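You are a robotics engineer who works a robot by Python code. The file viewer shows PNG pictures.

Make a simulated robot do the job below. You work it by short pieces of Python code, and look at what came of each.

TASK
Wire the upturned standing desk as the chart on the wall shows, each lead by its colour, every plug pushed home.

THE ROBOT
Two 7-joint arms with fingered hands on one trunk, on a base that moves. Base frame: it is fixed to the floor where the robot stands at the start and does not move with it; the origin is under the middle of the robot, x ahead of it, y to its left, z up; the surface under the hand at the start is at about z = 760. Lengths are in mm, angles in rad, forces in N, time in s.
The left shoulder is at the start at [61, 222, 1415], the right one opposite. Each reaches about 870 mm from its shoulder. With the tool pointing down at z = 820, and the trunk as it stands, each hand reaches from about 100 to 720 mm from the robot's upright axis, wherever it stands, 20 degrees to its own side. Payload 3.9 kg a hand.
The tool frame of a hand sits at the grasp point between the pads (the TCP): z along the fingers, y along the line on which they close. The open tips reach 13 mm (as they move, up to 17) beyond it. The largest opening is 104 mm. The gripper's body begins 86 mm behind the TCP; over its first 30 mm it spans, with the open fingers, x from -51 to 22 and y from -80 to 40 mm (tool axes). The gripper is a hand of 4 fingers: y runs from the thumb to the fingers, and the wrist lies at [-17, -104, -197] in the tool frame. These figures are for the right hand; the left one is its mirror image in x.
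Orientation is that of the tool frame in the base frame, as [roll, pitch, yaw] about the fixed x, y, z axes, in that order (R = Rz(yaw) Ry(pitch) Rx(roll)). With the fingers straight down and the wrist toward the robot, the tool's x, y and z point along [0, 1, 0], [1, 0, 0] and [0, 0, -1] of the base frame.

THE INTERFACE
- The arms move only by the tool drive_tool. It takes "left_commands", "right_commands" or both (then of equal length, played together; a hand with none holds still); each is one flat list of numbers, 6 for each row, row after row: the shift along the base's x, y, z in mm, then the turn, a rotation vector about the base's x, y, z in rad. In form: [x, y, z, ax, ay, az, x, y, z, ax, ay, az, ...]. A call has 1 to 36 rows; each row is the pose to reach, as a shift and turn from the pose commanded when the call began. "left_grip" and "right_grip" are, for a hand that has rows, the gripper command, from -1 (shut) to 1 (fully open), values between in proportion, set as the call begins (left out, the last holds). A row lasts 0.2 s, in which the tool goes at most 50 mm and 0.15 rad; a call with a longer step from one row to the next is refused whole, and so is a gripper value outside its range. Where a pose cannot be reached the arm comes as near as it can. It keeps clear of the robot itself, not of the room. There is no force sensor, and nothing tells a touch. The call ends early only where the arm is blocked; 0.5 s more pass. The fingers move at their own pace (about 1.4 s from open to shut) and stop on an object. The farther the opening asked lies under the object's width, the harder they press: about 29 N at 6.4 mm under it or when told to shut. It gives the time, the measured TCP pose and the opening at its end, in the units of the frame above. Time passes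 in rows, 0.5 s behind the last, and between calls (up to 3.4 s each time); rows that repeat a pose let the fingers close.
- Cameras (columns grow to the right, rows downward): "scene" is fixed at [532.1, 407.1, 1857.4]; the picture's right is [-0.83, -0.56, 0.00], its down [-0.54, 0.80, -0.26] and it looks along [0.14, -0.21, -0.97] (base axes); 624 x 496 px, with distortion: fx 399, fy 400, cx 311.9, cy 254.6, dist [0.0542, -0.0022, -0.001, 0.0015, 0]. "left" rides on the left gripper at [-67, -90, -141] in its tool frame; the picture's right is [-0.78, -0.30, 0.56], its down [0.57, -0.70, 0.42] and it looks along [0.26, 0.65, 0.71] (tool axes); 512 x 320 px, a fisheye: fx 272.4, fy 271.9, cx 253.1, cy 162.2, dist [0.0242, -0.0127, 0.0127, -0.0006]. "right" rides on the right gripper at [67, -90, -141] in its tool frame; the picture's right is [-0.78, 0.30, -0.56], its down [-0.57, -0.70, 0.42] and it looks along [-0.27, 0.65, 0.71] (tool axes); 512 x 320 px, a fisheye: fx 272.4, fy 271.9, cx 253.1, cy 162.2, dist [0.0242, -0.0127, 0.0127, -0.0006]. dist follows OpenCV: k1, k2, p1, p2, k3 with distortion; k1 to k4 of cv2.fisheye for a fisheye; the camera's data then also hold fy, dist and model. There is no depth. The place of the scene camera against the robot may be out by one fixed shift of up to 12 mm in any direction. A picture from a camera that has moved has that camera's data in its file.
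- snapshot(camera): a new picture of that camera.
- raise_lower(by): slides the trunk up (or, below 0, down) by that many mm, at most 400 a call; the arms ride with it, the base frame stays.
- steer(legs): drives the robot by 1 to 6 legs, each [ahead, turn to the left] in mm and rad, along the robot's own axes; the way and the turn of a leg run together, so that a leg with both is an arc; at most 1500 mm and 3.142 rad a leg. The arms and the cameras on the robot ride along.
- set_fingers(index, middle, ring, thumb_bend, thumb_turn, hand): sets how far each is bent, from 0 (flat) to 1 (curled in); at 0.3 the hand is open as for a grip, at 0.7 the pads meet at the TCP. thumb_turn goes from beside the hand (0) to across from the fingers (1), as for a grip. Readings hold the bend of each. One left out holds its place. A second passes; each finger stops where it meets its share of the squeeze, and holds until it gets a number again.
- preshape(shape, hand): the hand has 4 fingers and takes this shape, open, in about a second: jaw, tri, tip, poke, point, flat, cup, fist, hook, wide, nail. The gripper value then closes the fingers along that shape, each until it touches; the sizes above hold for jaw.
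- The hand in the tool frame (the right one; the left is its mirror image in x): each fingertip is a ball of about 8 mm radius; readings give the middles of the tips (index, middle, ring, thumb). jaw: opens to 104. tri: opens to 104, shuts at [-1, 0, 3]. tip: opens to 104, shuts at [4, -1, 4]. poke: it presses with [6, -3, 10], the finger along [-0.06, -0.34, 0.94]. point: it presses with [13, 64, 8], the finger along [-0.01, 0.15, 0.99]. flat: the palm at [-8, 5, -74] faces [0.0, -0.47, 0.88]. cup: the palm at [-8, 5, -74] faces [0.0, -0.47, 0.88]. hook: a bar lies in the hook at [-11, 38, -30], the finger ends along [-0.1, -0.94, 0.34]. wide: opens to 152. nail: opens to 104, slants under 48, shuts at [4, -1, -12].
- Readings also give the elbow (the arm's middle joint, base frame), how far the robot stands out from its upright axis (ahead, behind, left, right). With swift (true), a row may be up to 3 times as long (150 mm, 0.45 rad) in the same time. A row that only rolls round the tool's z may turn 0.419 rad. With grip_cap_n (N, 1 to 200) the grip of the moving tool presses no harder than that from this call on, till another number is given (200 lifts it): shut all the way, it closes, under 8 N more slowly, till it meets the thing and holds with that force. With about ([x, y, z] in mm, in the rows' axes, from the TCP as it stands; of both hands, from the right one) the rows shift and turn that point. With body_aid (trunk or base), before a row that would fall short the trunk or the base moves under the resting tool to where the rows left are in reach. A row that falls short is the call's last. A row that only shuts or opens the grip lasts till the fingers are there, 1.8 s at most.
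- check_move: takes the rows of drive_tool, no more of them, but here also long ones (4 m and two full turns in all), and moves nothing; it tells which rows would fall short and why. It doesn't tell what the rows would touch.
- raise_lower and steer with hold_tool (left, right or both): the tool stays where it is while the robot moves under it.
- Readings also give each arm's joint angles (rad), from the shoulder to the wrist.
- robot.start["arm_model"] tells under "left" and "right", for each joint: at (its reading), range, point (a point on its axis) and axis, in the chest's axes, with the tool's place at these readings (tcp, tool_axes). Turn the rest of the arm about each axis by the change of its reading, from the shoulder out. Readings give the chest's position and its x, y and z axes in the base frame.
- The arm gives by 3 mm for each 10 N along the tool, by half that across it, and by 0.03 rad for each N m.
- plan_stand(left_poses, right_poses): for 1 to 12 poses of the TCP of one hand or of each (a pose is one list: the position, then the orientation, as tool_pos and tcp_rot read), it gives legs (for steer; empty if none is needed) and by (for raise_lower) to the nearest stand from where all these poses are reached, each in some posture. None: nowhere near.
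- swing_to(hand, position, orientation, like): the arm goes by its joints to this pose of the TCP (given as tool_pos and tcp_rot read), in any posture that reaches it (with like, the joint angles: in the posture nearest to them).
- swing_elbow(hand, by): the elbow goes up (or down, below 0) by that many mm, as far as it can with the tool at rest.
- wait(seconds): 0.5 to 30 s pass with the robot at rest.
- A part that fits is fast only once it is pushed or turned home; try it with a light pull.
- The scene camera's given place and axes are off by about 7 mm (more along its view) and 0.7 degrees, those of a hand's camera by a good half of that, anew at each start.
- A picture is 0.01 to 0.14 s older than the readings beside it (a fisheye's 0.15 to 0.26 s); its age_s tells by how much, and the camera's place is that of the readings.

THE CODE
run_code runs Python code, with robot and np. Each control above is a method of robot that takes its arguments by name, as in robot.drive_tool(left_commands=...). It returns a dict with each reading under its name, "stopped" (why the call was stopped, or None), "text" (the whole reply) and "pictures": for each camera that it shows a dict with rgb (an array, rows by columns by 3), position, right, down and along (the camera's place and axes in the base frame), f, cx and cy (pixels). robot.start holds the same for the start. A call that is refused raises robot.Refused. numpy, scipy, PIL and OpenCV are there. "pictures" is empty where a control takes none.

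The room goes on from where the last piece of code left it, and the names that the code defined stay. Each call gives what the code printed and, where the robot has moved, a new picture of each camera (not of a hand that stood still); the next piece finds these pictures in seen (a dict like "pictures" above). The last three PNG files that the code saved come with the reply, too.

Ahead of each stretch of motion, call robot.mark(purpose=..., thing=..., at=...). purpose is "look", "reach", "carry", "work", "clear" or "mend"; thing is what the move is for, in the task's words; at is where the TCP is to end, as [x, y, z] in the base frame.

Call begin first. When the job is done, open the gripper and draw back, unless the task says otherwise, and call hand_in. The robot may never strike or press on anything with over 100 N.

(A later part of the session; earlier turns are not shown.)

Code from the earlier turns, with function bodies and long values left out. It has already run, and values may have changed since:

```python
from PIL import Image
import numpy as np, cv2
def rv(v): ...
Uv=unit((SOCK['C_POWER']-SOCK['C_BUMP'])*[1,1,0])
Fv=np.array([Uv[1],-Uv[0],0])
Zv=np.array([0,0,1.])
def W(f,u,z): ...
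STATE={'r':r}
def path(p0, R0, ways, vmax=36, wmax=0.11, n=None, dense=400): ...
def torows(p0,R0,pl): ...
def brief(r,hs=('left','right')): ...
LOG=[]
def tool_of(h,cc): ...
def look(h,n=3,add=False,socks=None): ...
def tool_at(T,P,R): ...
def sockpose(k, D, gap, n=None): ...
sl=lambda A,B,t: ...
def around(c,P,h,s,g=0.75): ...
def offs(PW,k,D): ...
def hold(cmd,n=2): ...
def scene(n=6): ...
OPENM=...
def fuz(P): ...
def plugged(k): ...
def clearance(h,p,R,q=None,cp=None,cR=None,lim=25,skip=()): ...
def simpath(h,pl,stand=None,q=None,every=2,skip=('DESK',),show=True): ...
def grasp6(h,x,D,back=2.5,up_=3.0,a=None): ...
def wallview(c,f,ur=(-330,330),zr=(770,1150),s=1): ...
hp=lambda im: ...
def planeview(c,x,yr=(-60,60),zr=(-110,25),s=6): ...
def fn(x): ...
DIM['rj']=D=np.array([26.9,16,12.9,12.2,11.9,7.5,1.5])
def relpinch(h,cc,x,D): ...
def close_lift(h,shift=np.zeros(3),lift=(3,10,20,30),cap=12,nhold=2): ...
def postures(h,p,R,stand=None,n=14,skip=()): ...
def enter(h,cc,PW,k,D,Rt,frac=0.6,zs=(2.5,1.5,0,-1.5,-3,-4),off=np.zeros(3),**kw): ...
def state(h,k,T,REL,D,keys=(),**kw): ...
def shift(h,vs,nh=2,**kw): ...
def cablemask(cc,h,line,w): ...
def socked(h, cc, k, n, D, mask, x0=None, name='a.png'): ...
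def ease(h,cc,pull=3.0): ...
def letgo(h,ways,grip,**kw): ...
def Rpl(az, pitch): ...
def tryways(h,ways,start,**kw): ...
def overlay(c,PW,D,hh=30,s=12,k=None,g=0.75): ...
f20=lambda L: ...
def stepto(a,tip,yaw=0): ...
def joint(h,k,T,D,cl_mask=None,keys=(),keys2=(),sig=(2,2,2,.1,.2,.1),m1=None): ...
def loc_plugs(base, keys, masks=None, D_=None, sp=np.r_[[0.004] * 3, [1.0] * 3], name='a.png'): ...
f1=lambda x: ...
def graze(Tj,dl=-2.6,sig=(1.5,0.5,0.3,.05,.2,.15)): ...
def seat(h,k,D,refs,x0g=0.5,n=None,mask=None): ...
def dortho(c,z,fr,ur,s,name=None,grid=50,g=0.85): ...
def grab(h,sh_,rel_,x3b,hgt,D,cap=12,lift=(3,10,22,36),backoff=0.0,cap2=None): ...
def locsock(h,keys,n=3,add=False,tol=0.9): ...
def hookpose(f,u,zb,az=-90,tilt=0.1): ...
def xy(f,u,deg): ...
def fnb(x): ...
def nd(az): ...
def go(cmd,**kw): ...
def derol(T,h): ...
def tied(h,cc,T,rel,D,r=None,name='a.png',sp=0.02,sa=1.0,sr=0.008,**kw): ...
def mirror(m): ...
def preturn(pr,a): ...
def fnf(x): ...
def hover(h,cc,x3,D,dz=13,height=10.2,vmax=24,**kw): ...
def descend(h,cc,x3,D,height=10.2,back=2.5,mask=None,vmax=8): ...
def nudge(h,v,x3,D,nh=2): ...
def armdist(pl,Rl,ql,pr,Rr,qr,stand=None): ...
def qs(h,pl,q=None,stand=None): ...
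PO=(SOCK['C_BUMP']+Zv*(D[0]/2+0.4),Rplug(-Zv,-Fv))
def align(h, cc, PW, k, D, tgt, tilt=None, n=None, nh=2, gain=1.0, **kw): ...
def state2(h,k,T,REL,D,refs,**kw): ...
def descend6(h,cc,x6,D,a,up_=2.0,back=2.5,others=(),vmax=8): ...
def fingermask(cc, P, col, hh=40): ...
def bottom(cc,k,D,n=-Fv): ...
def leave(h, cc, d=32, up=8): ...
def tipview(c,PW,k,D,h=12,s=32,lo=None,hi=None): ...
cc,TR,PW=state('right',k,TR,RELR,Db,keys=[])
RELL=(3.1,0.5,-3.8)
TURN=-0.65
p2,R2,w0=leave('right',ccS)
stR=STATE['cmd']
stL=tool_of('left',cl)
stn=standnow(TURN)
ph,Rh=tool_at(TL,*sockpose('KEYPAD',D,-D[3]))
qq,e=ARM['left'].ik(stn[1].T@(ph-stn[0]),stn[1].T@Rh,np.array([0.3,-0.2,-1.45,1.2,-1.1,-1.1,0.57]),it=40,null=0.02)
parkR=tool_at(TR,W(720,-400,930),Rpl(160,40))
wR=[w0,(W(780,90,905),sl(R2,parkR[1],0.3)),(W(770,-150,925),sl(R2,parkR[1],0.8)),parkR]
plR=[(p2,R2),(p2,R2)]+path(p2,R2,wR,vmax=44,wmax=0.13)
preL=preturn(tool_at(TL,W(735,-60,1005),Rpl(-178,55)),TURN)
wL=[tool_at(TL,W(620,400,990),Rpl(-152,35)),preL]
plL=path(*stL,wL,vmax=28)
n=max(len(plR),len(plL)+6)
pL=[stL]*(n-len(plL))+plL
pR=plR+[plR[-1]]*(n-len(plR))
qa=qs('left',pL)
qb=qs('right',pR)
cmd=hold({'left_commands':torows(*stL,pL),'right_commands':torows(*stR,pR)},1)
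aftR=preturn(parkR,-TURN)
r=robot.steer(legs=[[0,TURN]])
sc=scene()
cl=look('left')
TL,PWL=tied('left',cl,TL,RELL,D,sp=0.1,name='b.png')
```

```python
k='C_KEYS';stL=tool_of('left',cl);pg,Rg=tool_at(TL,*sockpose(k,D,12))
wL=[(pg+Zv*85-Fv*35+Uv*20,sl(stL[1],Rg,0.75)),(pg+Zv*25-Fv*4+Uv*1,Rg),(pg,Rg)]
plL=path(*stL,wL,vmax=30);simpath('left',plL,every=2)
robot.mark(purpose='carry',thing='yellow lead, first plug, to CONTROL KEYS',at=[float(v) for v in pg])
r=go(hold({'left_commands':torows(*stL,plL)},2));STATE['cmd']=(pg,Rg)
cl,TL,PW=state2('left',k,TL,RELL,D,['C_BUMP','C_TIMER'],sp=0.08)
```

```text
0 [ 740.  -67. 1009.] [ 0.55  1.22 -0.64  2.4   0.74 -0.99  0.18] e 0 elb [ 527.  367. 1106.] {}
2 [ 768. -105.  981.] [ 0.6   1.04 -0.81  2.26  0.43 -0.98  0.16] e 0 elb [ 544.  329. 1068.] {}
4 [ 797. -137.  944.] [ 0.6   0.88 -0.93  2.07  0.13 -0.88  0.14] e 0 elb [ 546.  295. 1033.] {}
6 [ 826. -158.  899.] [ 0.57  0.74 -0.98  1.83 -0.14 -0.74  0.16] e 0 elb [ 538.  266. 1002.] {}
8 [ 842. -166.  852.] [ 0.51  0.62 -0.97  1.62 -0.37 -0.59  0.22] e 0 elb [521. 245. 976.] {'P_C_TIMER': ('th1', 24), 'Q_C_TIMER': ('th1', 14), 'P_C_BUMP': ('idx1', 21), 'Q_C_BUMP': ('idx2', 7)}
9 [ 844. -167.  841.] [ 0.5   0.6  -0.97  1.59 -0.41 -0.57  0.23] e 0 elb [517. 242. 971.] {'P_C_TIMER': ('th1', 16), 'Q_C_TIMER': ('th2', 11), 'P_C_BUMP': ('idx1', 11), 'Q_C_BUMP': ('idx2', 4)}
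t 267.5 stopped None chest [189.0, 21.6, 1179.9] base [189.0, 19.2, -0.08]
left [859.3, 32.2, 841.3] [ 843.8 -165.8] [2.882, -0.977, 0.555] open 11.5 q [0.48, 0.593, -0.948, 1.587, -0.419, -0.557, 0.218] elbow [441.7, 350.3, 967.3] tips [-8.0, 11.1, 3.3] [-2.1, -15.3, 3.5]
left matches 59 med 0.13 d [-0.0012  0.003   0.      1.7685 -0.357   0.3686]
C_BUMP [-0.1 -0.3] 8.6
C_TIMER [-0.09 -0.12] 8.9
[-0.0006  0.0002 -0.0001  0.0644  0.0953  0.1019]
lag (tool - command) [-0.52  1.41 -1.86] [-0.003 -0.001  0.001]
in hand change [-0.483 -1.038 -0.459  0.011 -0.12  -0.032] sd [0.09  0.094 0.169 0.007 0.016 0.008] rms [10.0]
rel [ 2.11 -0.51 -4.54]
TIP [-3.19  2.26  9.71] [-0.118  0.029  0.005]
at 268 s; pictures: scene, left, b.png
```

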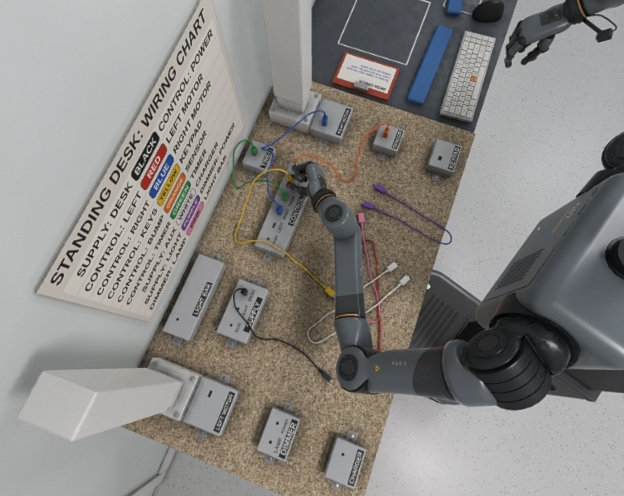

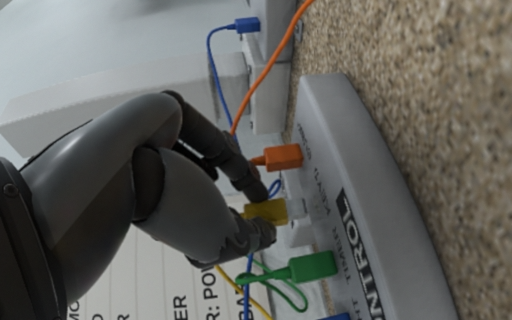

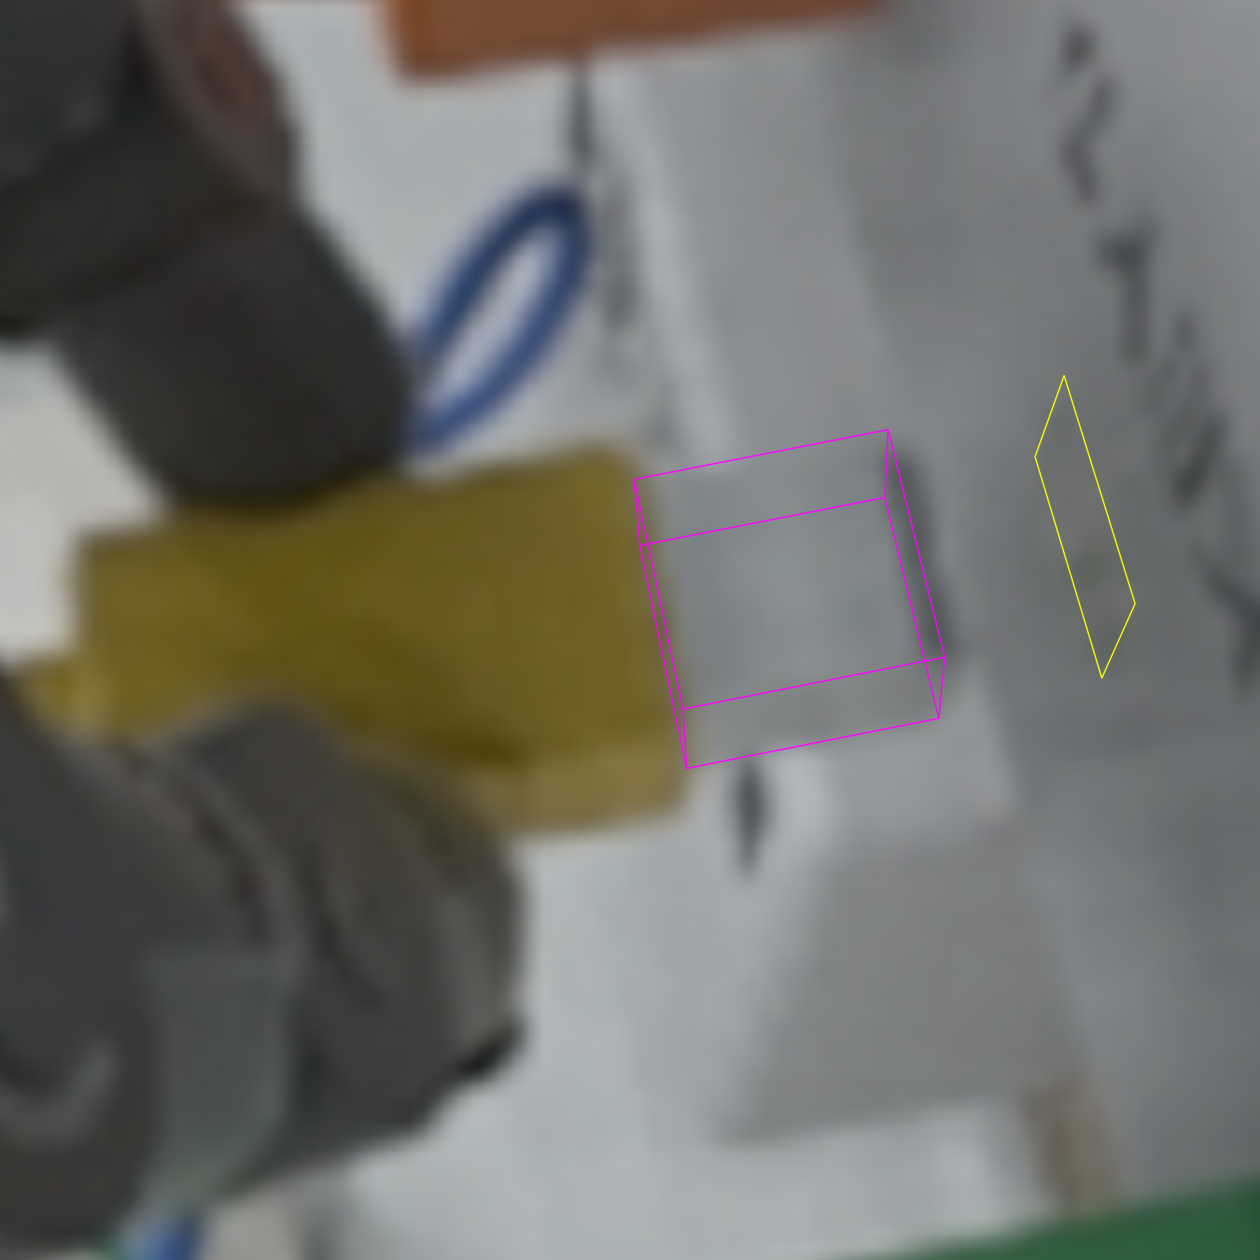

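```python
cl=loc_plugs(look('left',n=8),['C_BUMP','C_TIMER'],OPENM['left'],sp=np.r_[[0.002]*3,[0.4]*3])
for dp in (-0.08,0.0,0.1):
    T0=(TL[0],TL[1]@rv([0,dp,0]));T_,PW_=tied('left',cl,T0,RELL,D,sp=0.3,sa=2,name='a.png');print(dp,'TIP',*offs(PW_,k,D))
sc=scene(12)
Image.fromarray(np.vstack([np.hstack([around(sc,P_[0]+P_[1][:,0]*6,12,20,0.6),overlay(sc,P_,D_,12,20,g=0.6)]) for P_,D_ in ((PW_,D),(PO,D))])).save('b.png')
```

```text
left matches 59 med 0.13 d [-0.0016  0.0033  0.0006  1.6739 -0.474   0.2686]
C_BUMP [-0.17 -0.28] 8.9
C_TIMER [-0.17 -0.09] 9.0
[-0.0006  0.0003 -0.0002  0.1058  0.079   0.1101]
in hand change [-1.157 -1.094 -0.447  0.009  0.055 -0.007] sd [0.089 0.101 0.167 0.008 0.017 0.009] rms [11.0]
rel [ 2.18 -0.62 -4.13]
-0.08 TIP [-4.41  2.73  9.7 ] [-0.142  0.038 -0.006]
in hand change [-0.878 -1.039 -0.436  0.008 -0.027 -0.01 ] sd [0.124 0.096 0.17  0.008 0.02  0.01 ] rms [10.4]
rel [ 2.11 -0.55 -4.29]
0.0 TIP [-4.31  2.69  9.74] [-0.145  0.039 -0.005]
in hand change [-0.534 -0.971 -0.441  0.012 -0.104 -0.001] sd [0.092 0.093 0.163 0.007 0.014 0.007] rms [10.0]
rel [ 2.11 -0.52 -4.48]
0.1 TIP [-3.46  2.36  9.71] [-0.122  0.029  0.003]
at 268 s; pictures: a.png, b.png
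```

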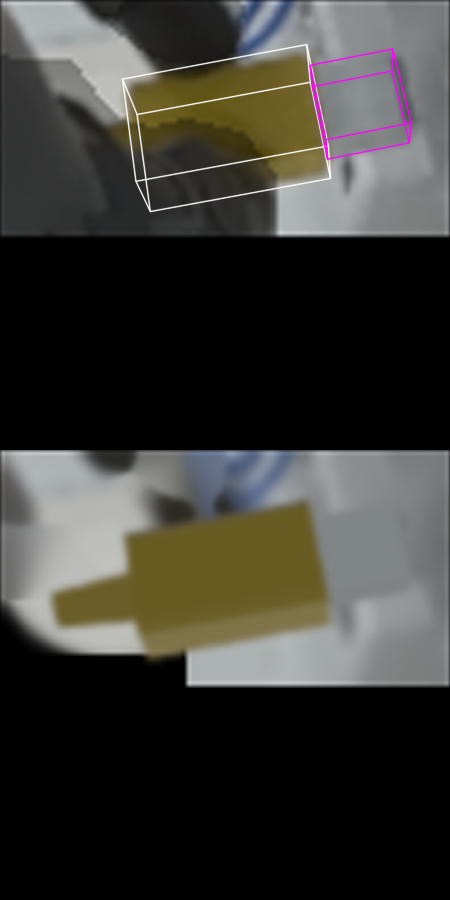

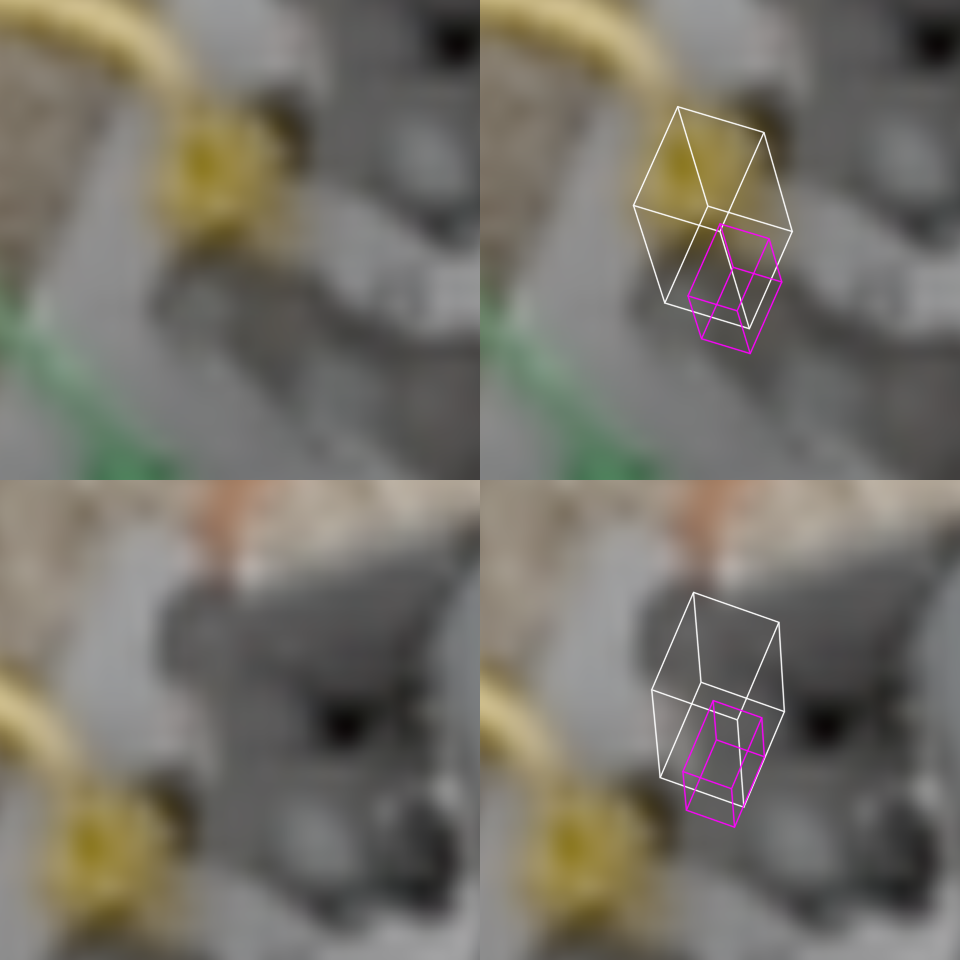

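```python
TL=T_;RELL=(2.1,-0.3,-4.2)
ph,Rh=tool_at(TL,*sockpose(k,D,-D[3]));print(clearance('left',ph,Rh,lim=30),np.round(fuz(ph+Rh@np.array([-67,-90,-141.]))))
robot.mark(purpose='work',thing='yellow plug into CONTROL KEYS',at=[float(v) for v in ph])
r=align('left',cl,PW_,k,D,(0.0,-0.3,4.0),tilt=(-0.11,0.03,0.0))
cl,TL,PW=state2('left',k,TL,RELL,D,['C_BUMP','C_TIMER'],sp=0.03)
```

```text
{'CONTROL': ('idx1', 8), 'DESK': ('cam', 21), 'P_C_TIMER': ('th2', 7), 'Q_C_TIMER': ('th2', 13), 'P_C_BUMP': ('idx2', -1), 'Q_C_BUMP': ('idx2', 5)} [678. -93. 803.]
move [-0.29 -1.64 -5.97] turn [-0.03  -0.109  0.   ]
t 268.5 stopped None chest [189.1, 21.6, 1179.6] base [189.0, 19.2, -0.08]
left [858.0, 29.4, 836.0] [ 841.9 -168.2] [2.756, -1.07, 0.665] open 10.9 q [0.393, 0.506, -0.864, 1.496, -0.74, -0.456, 0.342] elbow [419.8, 335.4, 944.1] tips [-8.0, 11.1, 3.3] [-1.3, -16.2, 3.4]
left matches 52 med 0.17 d [-0.0015  0.0027  0.0018  1.9596  1.2486  0.7401]
C_BUMP [-0.19 -0.35] 8.6
C_TIMER [-0.47  0.2 ] 11.0
[-0.0008  0.0003 -0.0016  0.284   0.0073  0.33  ]
lag (tool - command) [ 0.51  0.94 -1.94] [ 0.001 -0.002  0.001]
in hand change [ 0.041  0.253 -0.286  0.007 -0.014 -0.012] sd [0.086 0.096 0.172 0.007 0.013 0.007] rms [9.3]
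rel [ 2.08 -0.05 -4.52]
TIP [ 0.89 -0.28  4.2 ] [-0.027  0.015 -0.004]
at 269 s; pictures: scene, left, b.png
```

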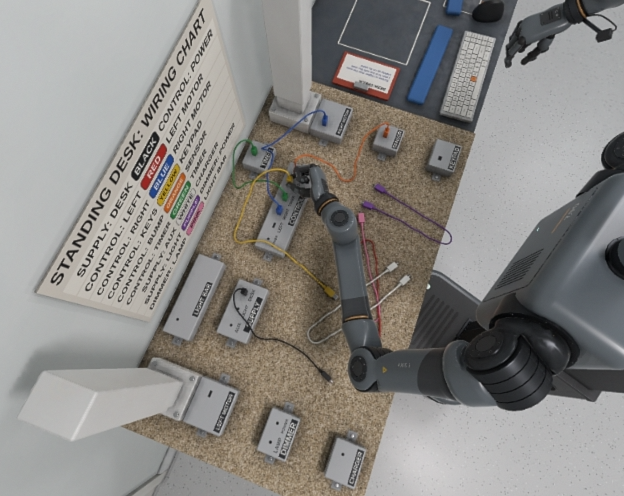

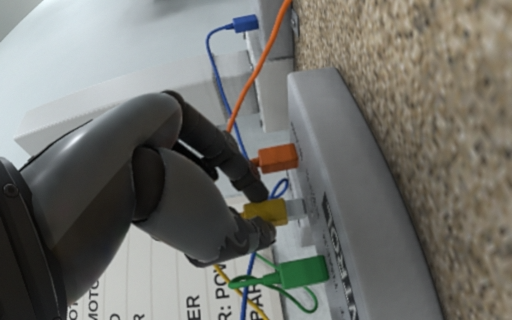

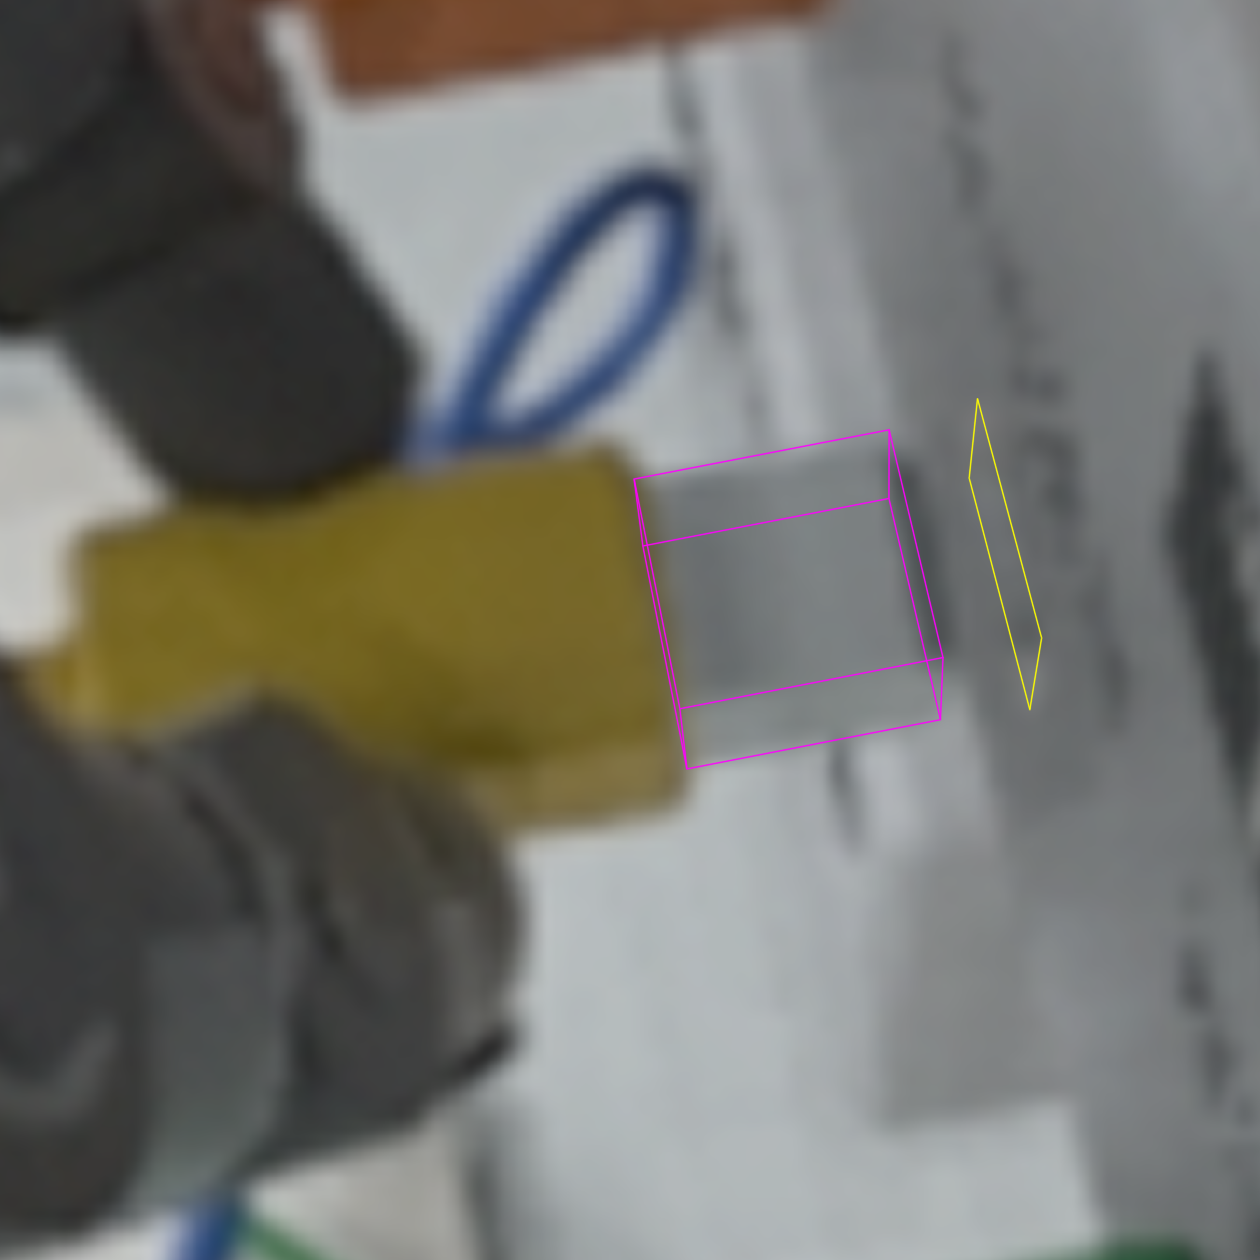

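```python
r=shift('left',[W(-0.7,-0.1,-2.2)],nh=2)
cl,TL,PW=state2('left',k,TL,RELL,D,['C_BUMP','C_TIMER'],sp=0.02)
```

```text
t 269.2 stopped None chest [189.0, 21.6, 1179.6] base [189.0, 19.2, -0.08]
left [858.5, 28.7, 834.6] [ 842.2 -169. ] [2.756, -1.07, 0.665] open 10.9 q [0.389, 0.501, -0.86, 1.487, -0.749, -0.452, 0.347] elbow [421.8, 337.2, 941.0] tips [-8.0, 11.1, 3.3] [-1.3, -16.2, 3.4]
left matches 59 med 0.17 d [-0.0002  0.003   0.002   1.6707  0.6727 -0.3442]
C_BUMP [-0.3  -0.33] 7.7
C_TIMER [-0.48  0.14] 11.2
[-0.0007  0.0005 -0.0012  0.2874  0.0235  0.2888]
lag (tool - command) [ 0.64  0.67 -1.56] [ 0.002 -0.002  0.002]
in hand change [ 0.039  0.229 -0.227  0.009 -0.013 -0.005] sd [0.078 0.095 0.168 0.007 0.011 0.006] rms [9.4]
rel [ 2.08 -0.1  -4.45]
TIP [-0.09 -0.46  2.34] [-0.039  0.021 -0.002]
at 269 s; pictures: scene, b.png
```

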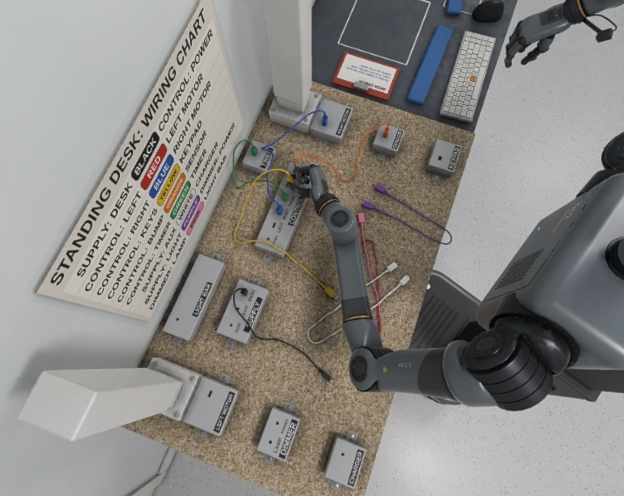

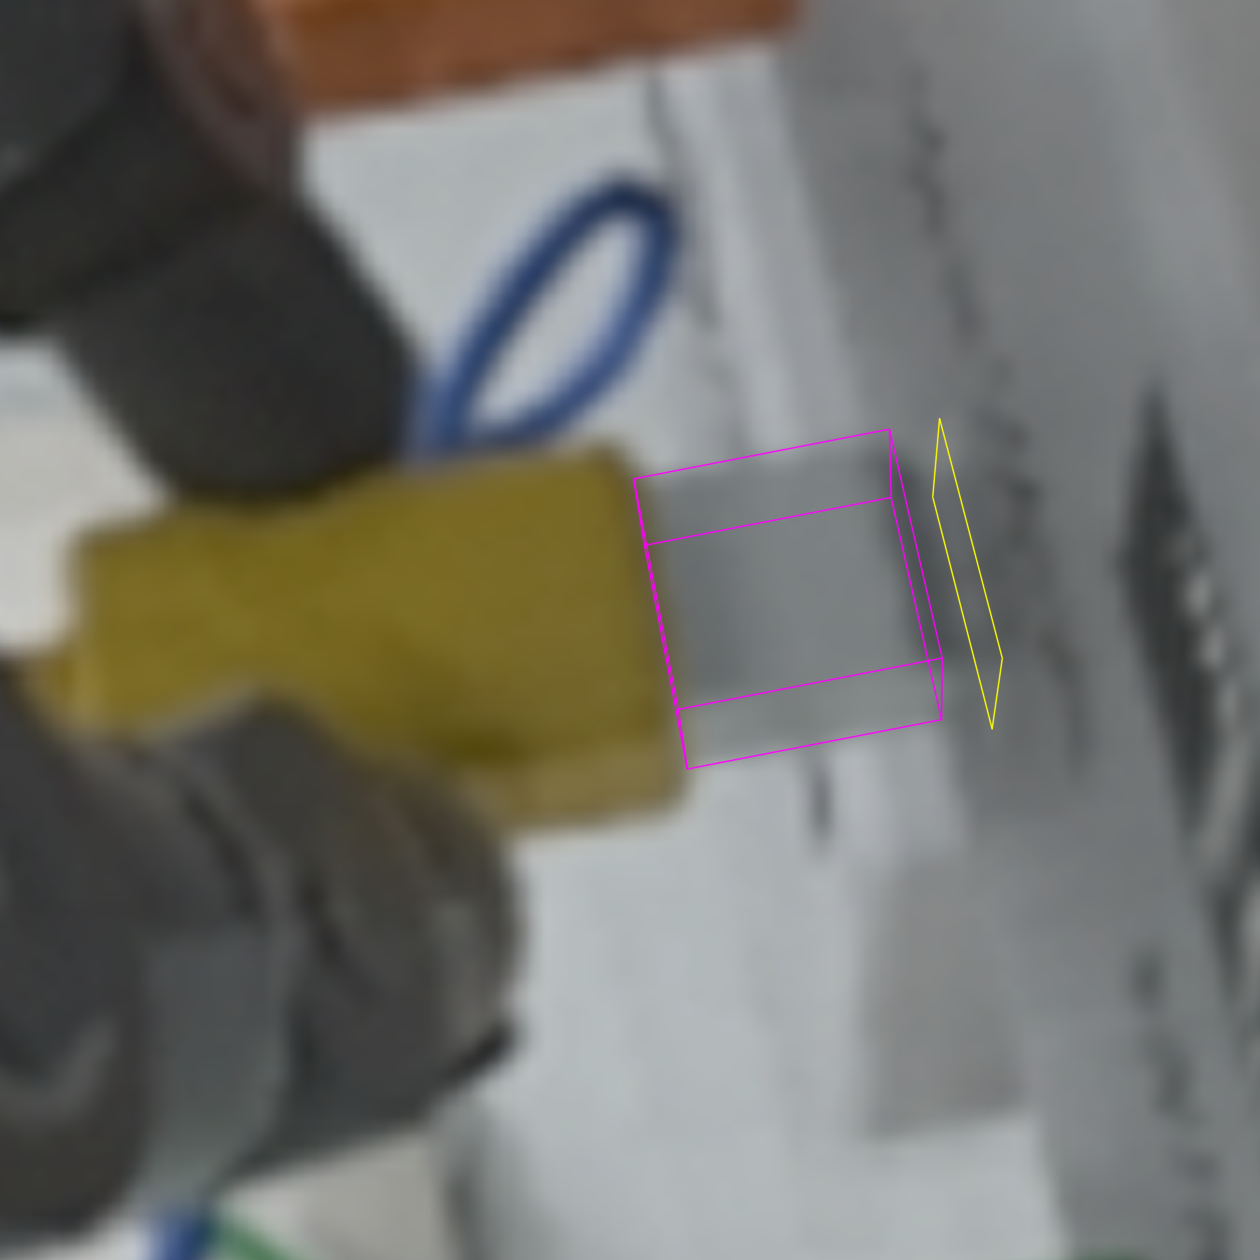

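```python
r=shift('left',[W(0.3,0.1,-2.2),W(0.5,0.1,-4.4),W(0.7,0.2,-6.5)],nh=2)
cl,TL,PW=state2('left',k,TL,RELL,D,['C_BUMP','C_TIMER'],sp=0.03)
```

```text
t 270.8 stopped None chest [188.5, 21.6, 1179.6] base [189.0, 19.2, -0.08]
left [859.1, 29.5, 827.9] [ 843.  -168.4] [2.757, -1.071, 0.663] open 12.1 q [0.377, 0.485, -0.848, 1.464, -0.787, -0.429, 0.365] elbow [419.1, 333.0, 940.8] tips [-8.0, 11.1, 3.3] [-0.3, -15.1, 3.2]
left matches 56 med 0.15 d [-0.0005  0.0017  0.0006  1.7389 -0.032   0.2175]
C_BUMP [ 0.03 -0.38] 7.7
C_TIMER [-0.57  0.11] 11.0
[-0.0009 -0.0004 -0.0026  0.2889  0.0323  0.2509]
lag (tool - command) [-0.33  0.48 -0.91] [-0.002 -0.004 -0.   ]
in hand change [-0.282  0.213 -0.353  0.005  0.019 -0.033] sd [0.076 0.098 0.17  0.007 0.015 0.008] rms [9.1]
rel [ 1.9  -0.05 -4.52]
TIP [ 0.44 -0.14 -2.66] [-0.019  0.05  -0.004]
at 271 s; pictures: scene, left, b.png
```

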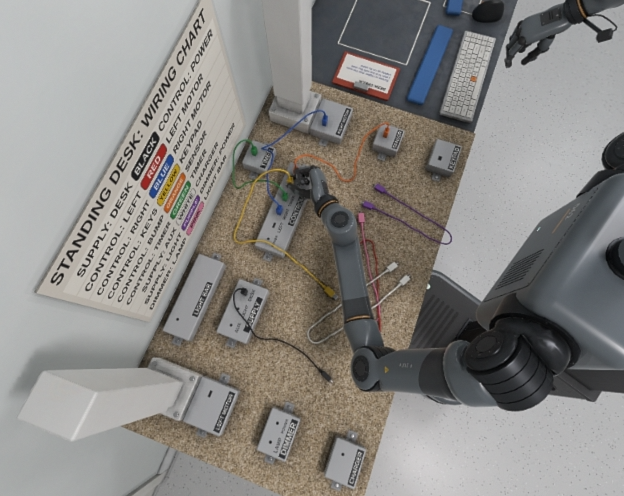

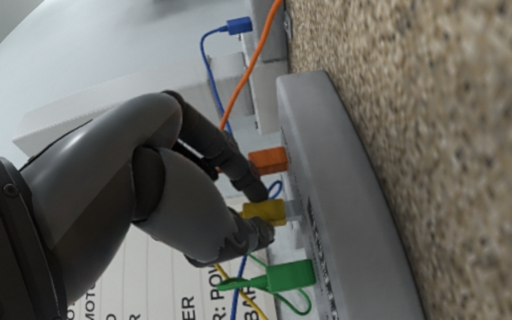

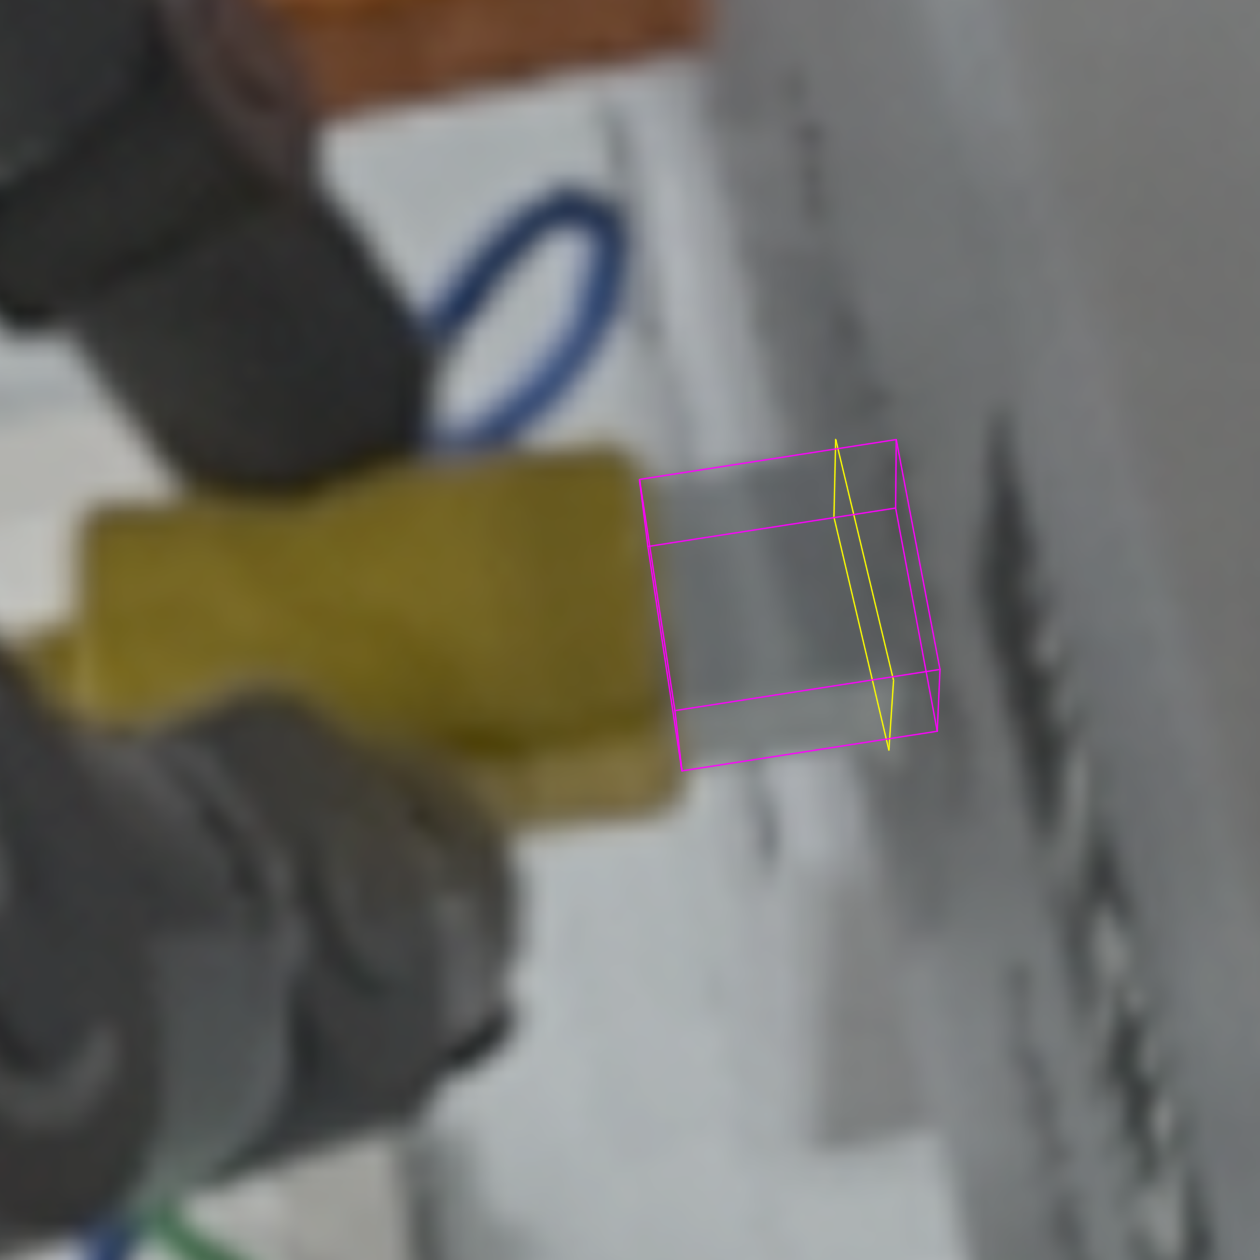

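```python
r=shift('left',[W(0.4,1.2,-1.5),W(0.8,1.8,-4),W(1.2,2.4,-6.5),W(1.5,2.8,-9)],nh=2,grip_cap_n=19)
cl,xs=seat('left',k,D,['C_BUMP','C_TIMER'],x0g=5)
```

```text
t 272.1 stopped None chest [187.2, 21.1, 1179.5] base [189.0, 19.2, -0.08]
left [859.4, 28.4, 822.9] [ 843.  -169.5] [2.747, -1.072, 0.671] open 11.1 q [0.365, 0.469, -0.831, 1.442, -0.827, -0.407, 0.387] elbow [414.6, 328.0, 937.5] tips [-8.0, 11.1, 3.3] [1.4, -12.7, 2.5]
left matches 54 med 0.14 d [ 0.0007  0.0015  0.001   1.4725  0.7316 -0.8566]
C_BUMP [ 0.11 -0.42] 11.4
C_TIMER [-0.62  0.08] 11.8
[-0.001  -0.0006 -0.0031  0.3004  0.0522  0.2463]
gap 6.57 rest [-0.018 -0.234 -0.002 -0.08   0.023] rms 10.2
lag [-2.11 -2.14  3.77]
at 272 s; pictures: scene, left, a.png, b.png
```

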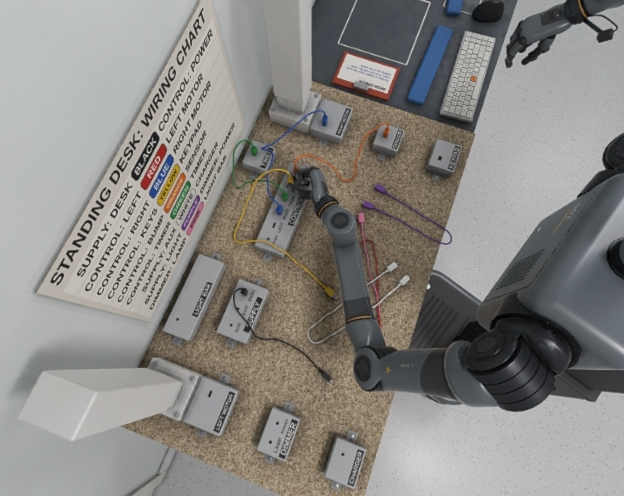

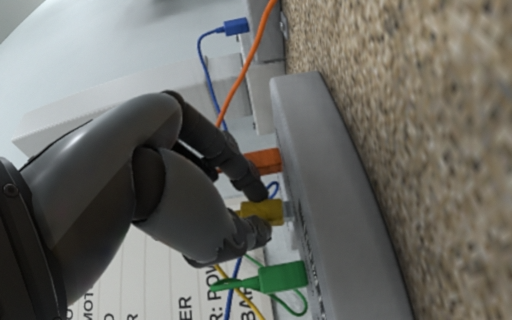

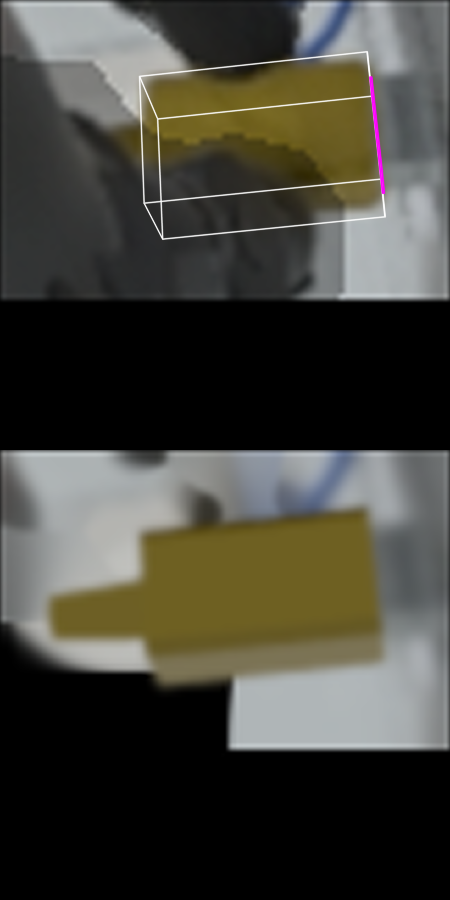

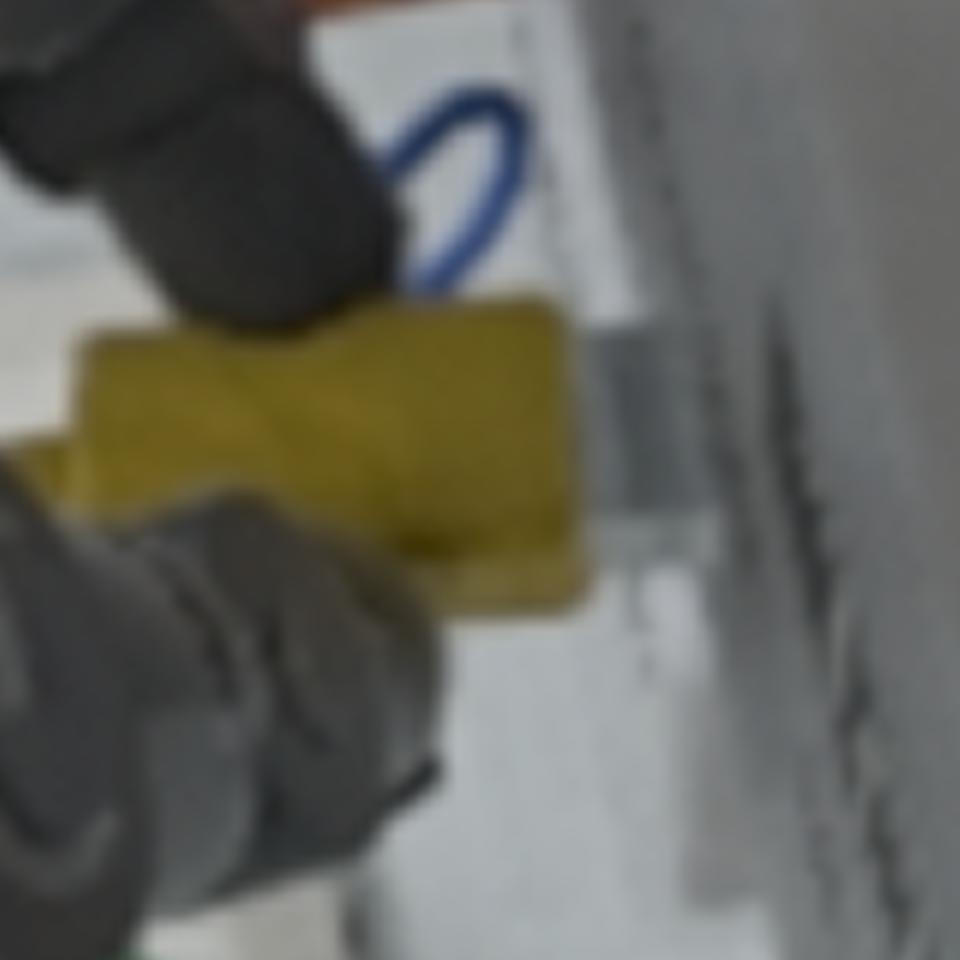

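```python
r=shift('left',[W(0.6,2.6,-0.8),W(1.2,3.7,-4),W(1.8,4.6,-7.5),W(2.3,5.2,-10),W(2.5,5.5,-12)],nh=2,grip_cap_n=23)
cl,xs=seat('left',k,D,['C_BUMP','C_TIMER'],x0g=1)
```

```text
t 273.6 stopped None chest [184.5, 20.3, 1179.4] base [188.9, 19.2, -0.08]
left [857.0, 32.6, 816.7] [ 841.6 -164.9] [2.726, -1.074, 0.684] open 10.1 q [0.339, 0.445, -0.794, 1.408, -0.906, -0.358, 0.428] elbow [406.7, 324.3, 931.8] tips [-8.2, 11.7, 4.2] [5.3, -10.7, 0.6]
left matches 50 med 0.13 d [0.0009 0.0022 0.0005 1.6194 0.8102 0.2702]
C_BUMP [ 0.61 -0.46] 15.2
C_TIMER [-0.25 -0.01] 12.5
[-0.001  -0.0017 -0.003   0.0806  0.0839  0.2173]
gap 4.68 rest [ 0.031  0.139  0.021 -0.049  0.008] rms 7.1
lag [-4.89 -4.88  8.73]
at 274 s; pictures: scene, left, a.png, b.png
```

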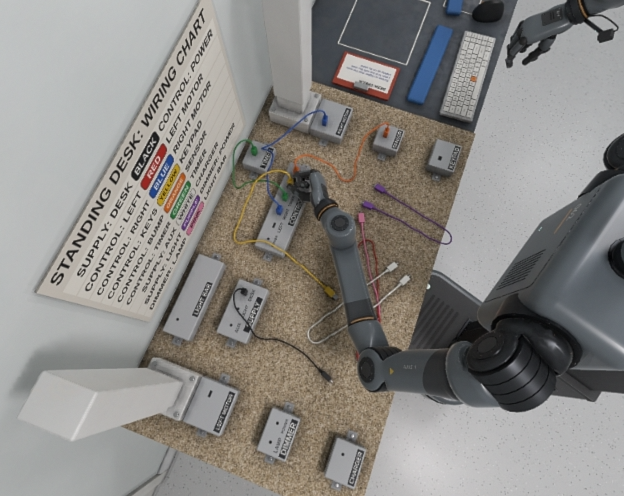

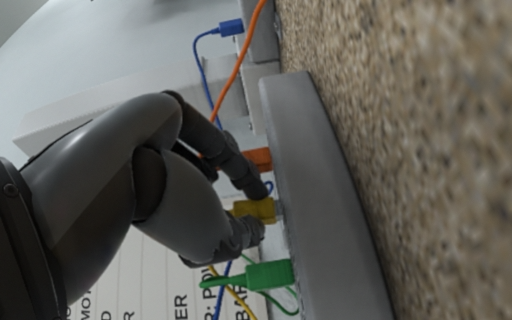

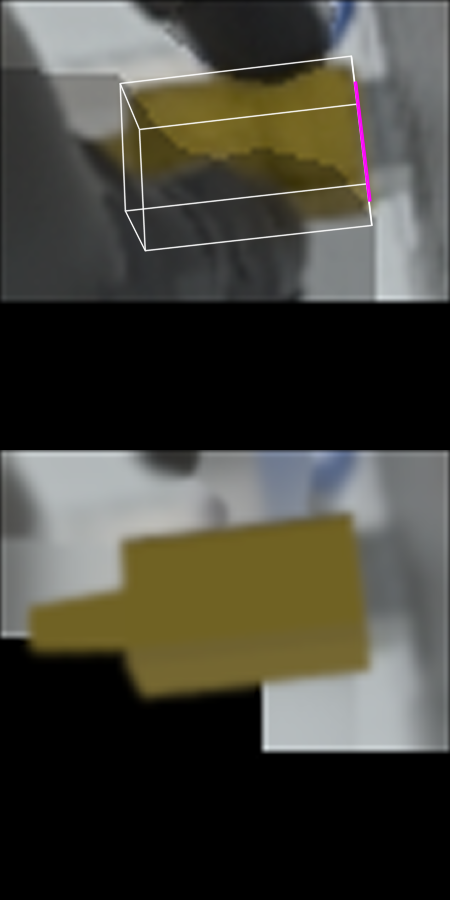

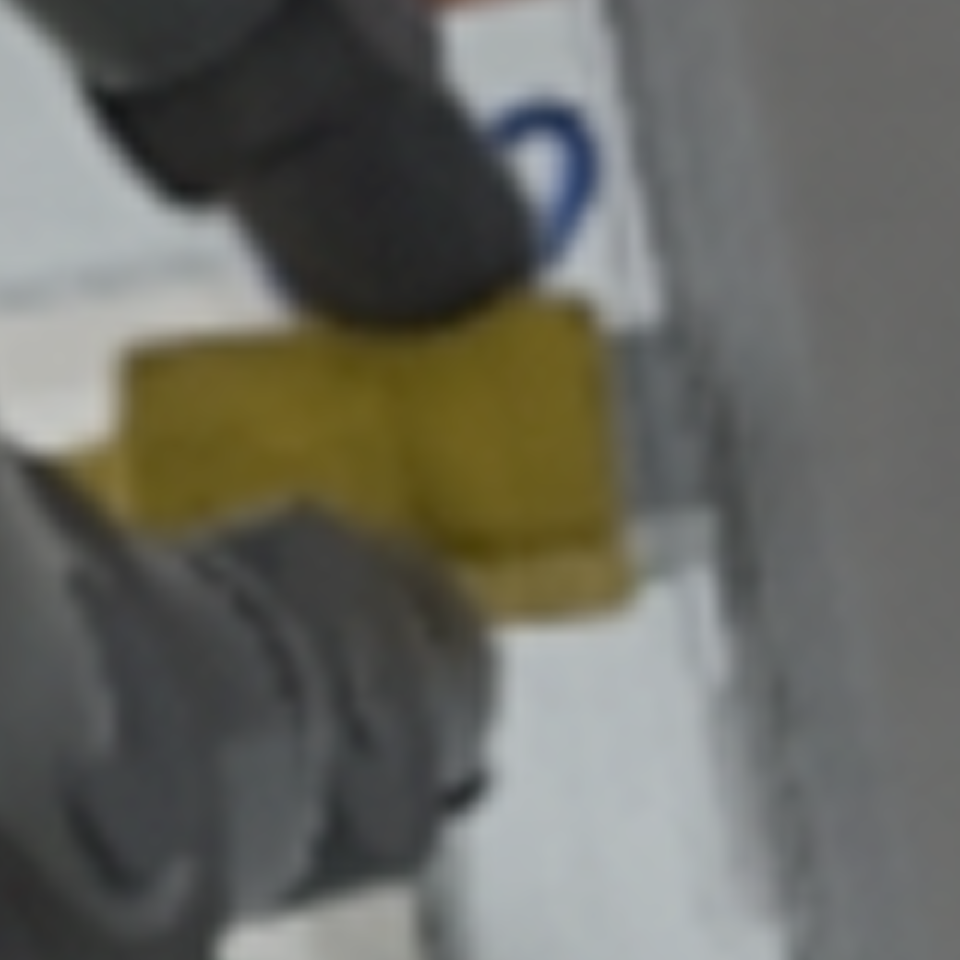

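```python
r=shift('left',[W(1.2,1.6,0),W(1.9,2.4,-1.5),W(2.4,3.0,-3.2),W(2.7,3.4,-4.8)],nh=2,grip_cap_n=29)
cl,xs=seat('left',k,D,['C_TIMER'],x0g=2)
```

```text
t 274.9 stopped None chest [185.7, 20.7, 1180.0] base [189.0, 19.2, -0.08]
left [858.6, 33.2, 811.9] [ 843.3 -164.7] [2.715, -1.07, 0.691] open 9.2 q [0.325, 0.429, -0.77, 1.389, -0.951, -0.33, 0.454] elbow [403.1, 321.9, 929.6] tips [-8.3, 12.5, 3.3] [6.5, -8.9, -0.1]
left matches 47 med 0.15 d [-0.0008  0.0022  0.0015  1.4714 -0.1524 -1.1303]
C_TIMER [-0.32  0.05] 11.0
[ 0.0001  0.0007 -0.0003  0.1748 -0.0231  0.0033]
gap 4.11 rest [-0.019 -0.006 -0.004 -0.062  0.007] rms 5.3
lag [-7.74 -6.86  9.62]
at 275 s; pictures: scene, left, a.png, b.png
```

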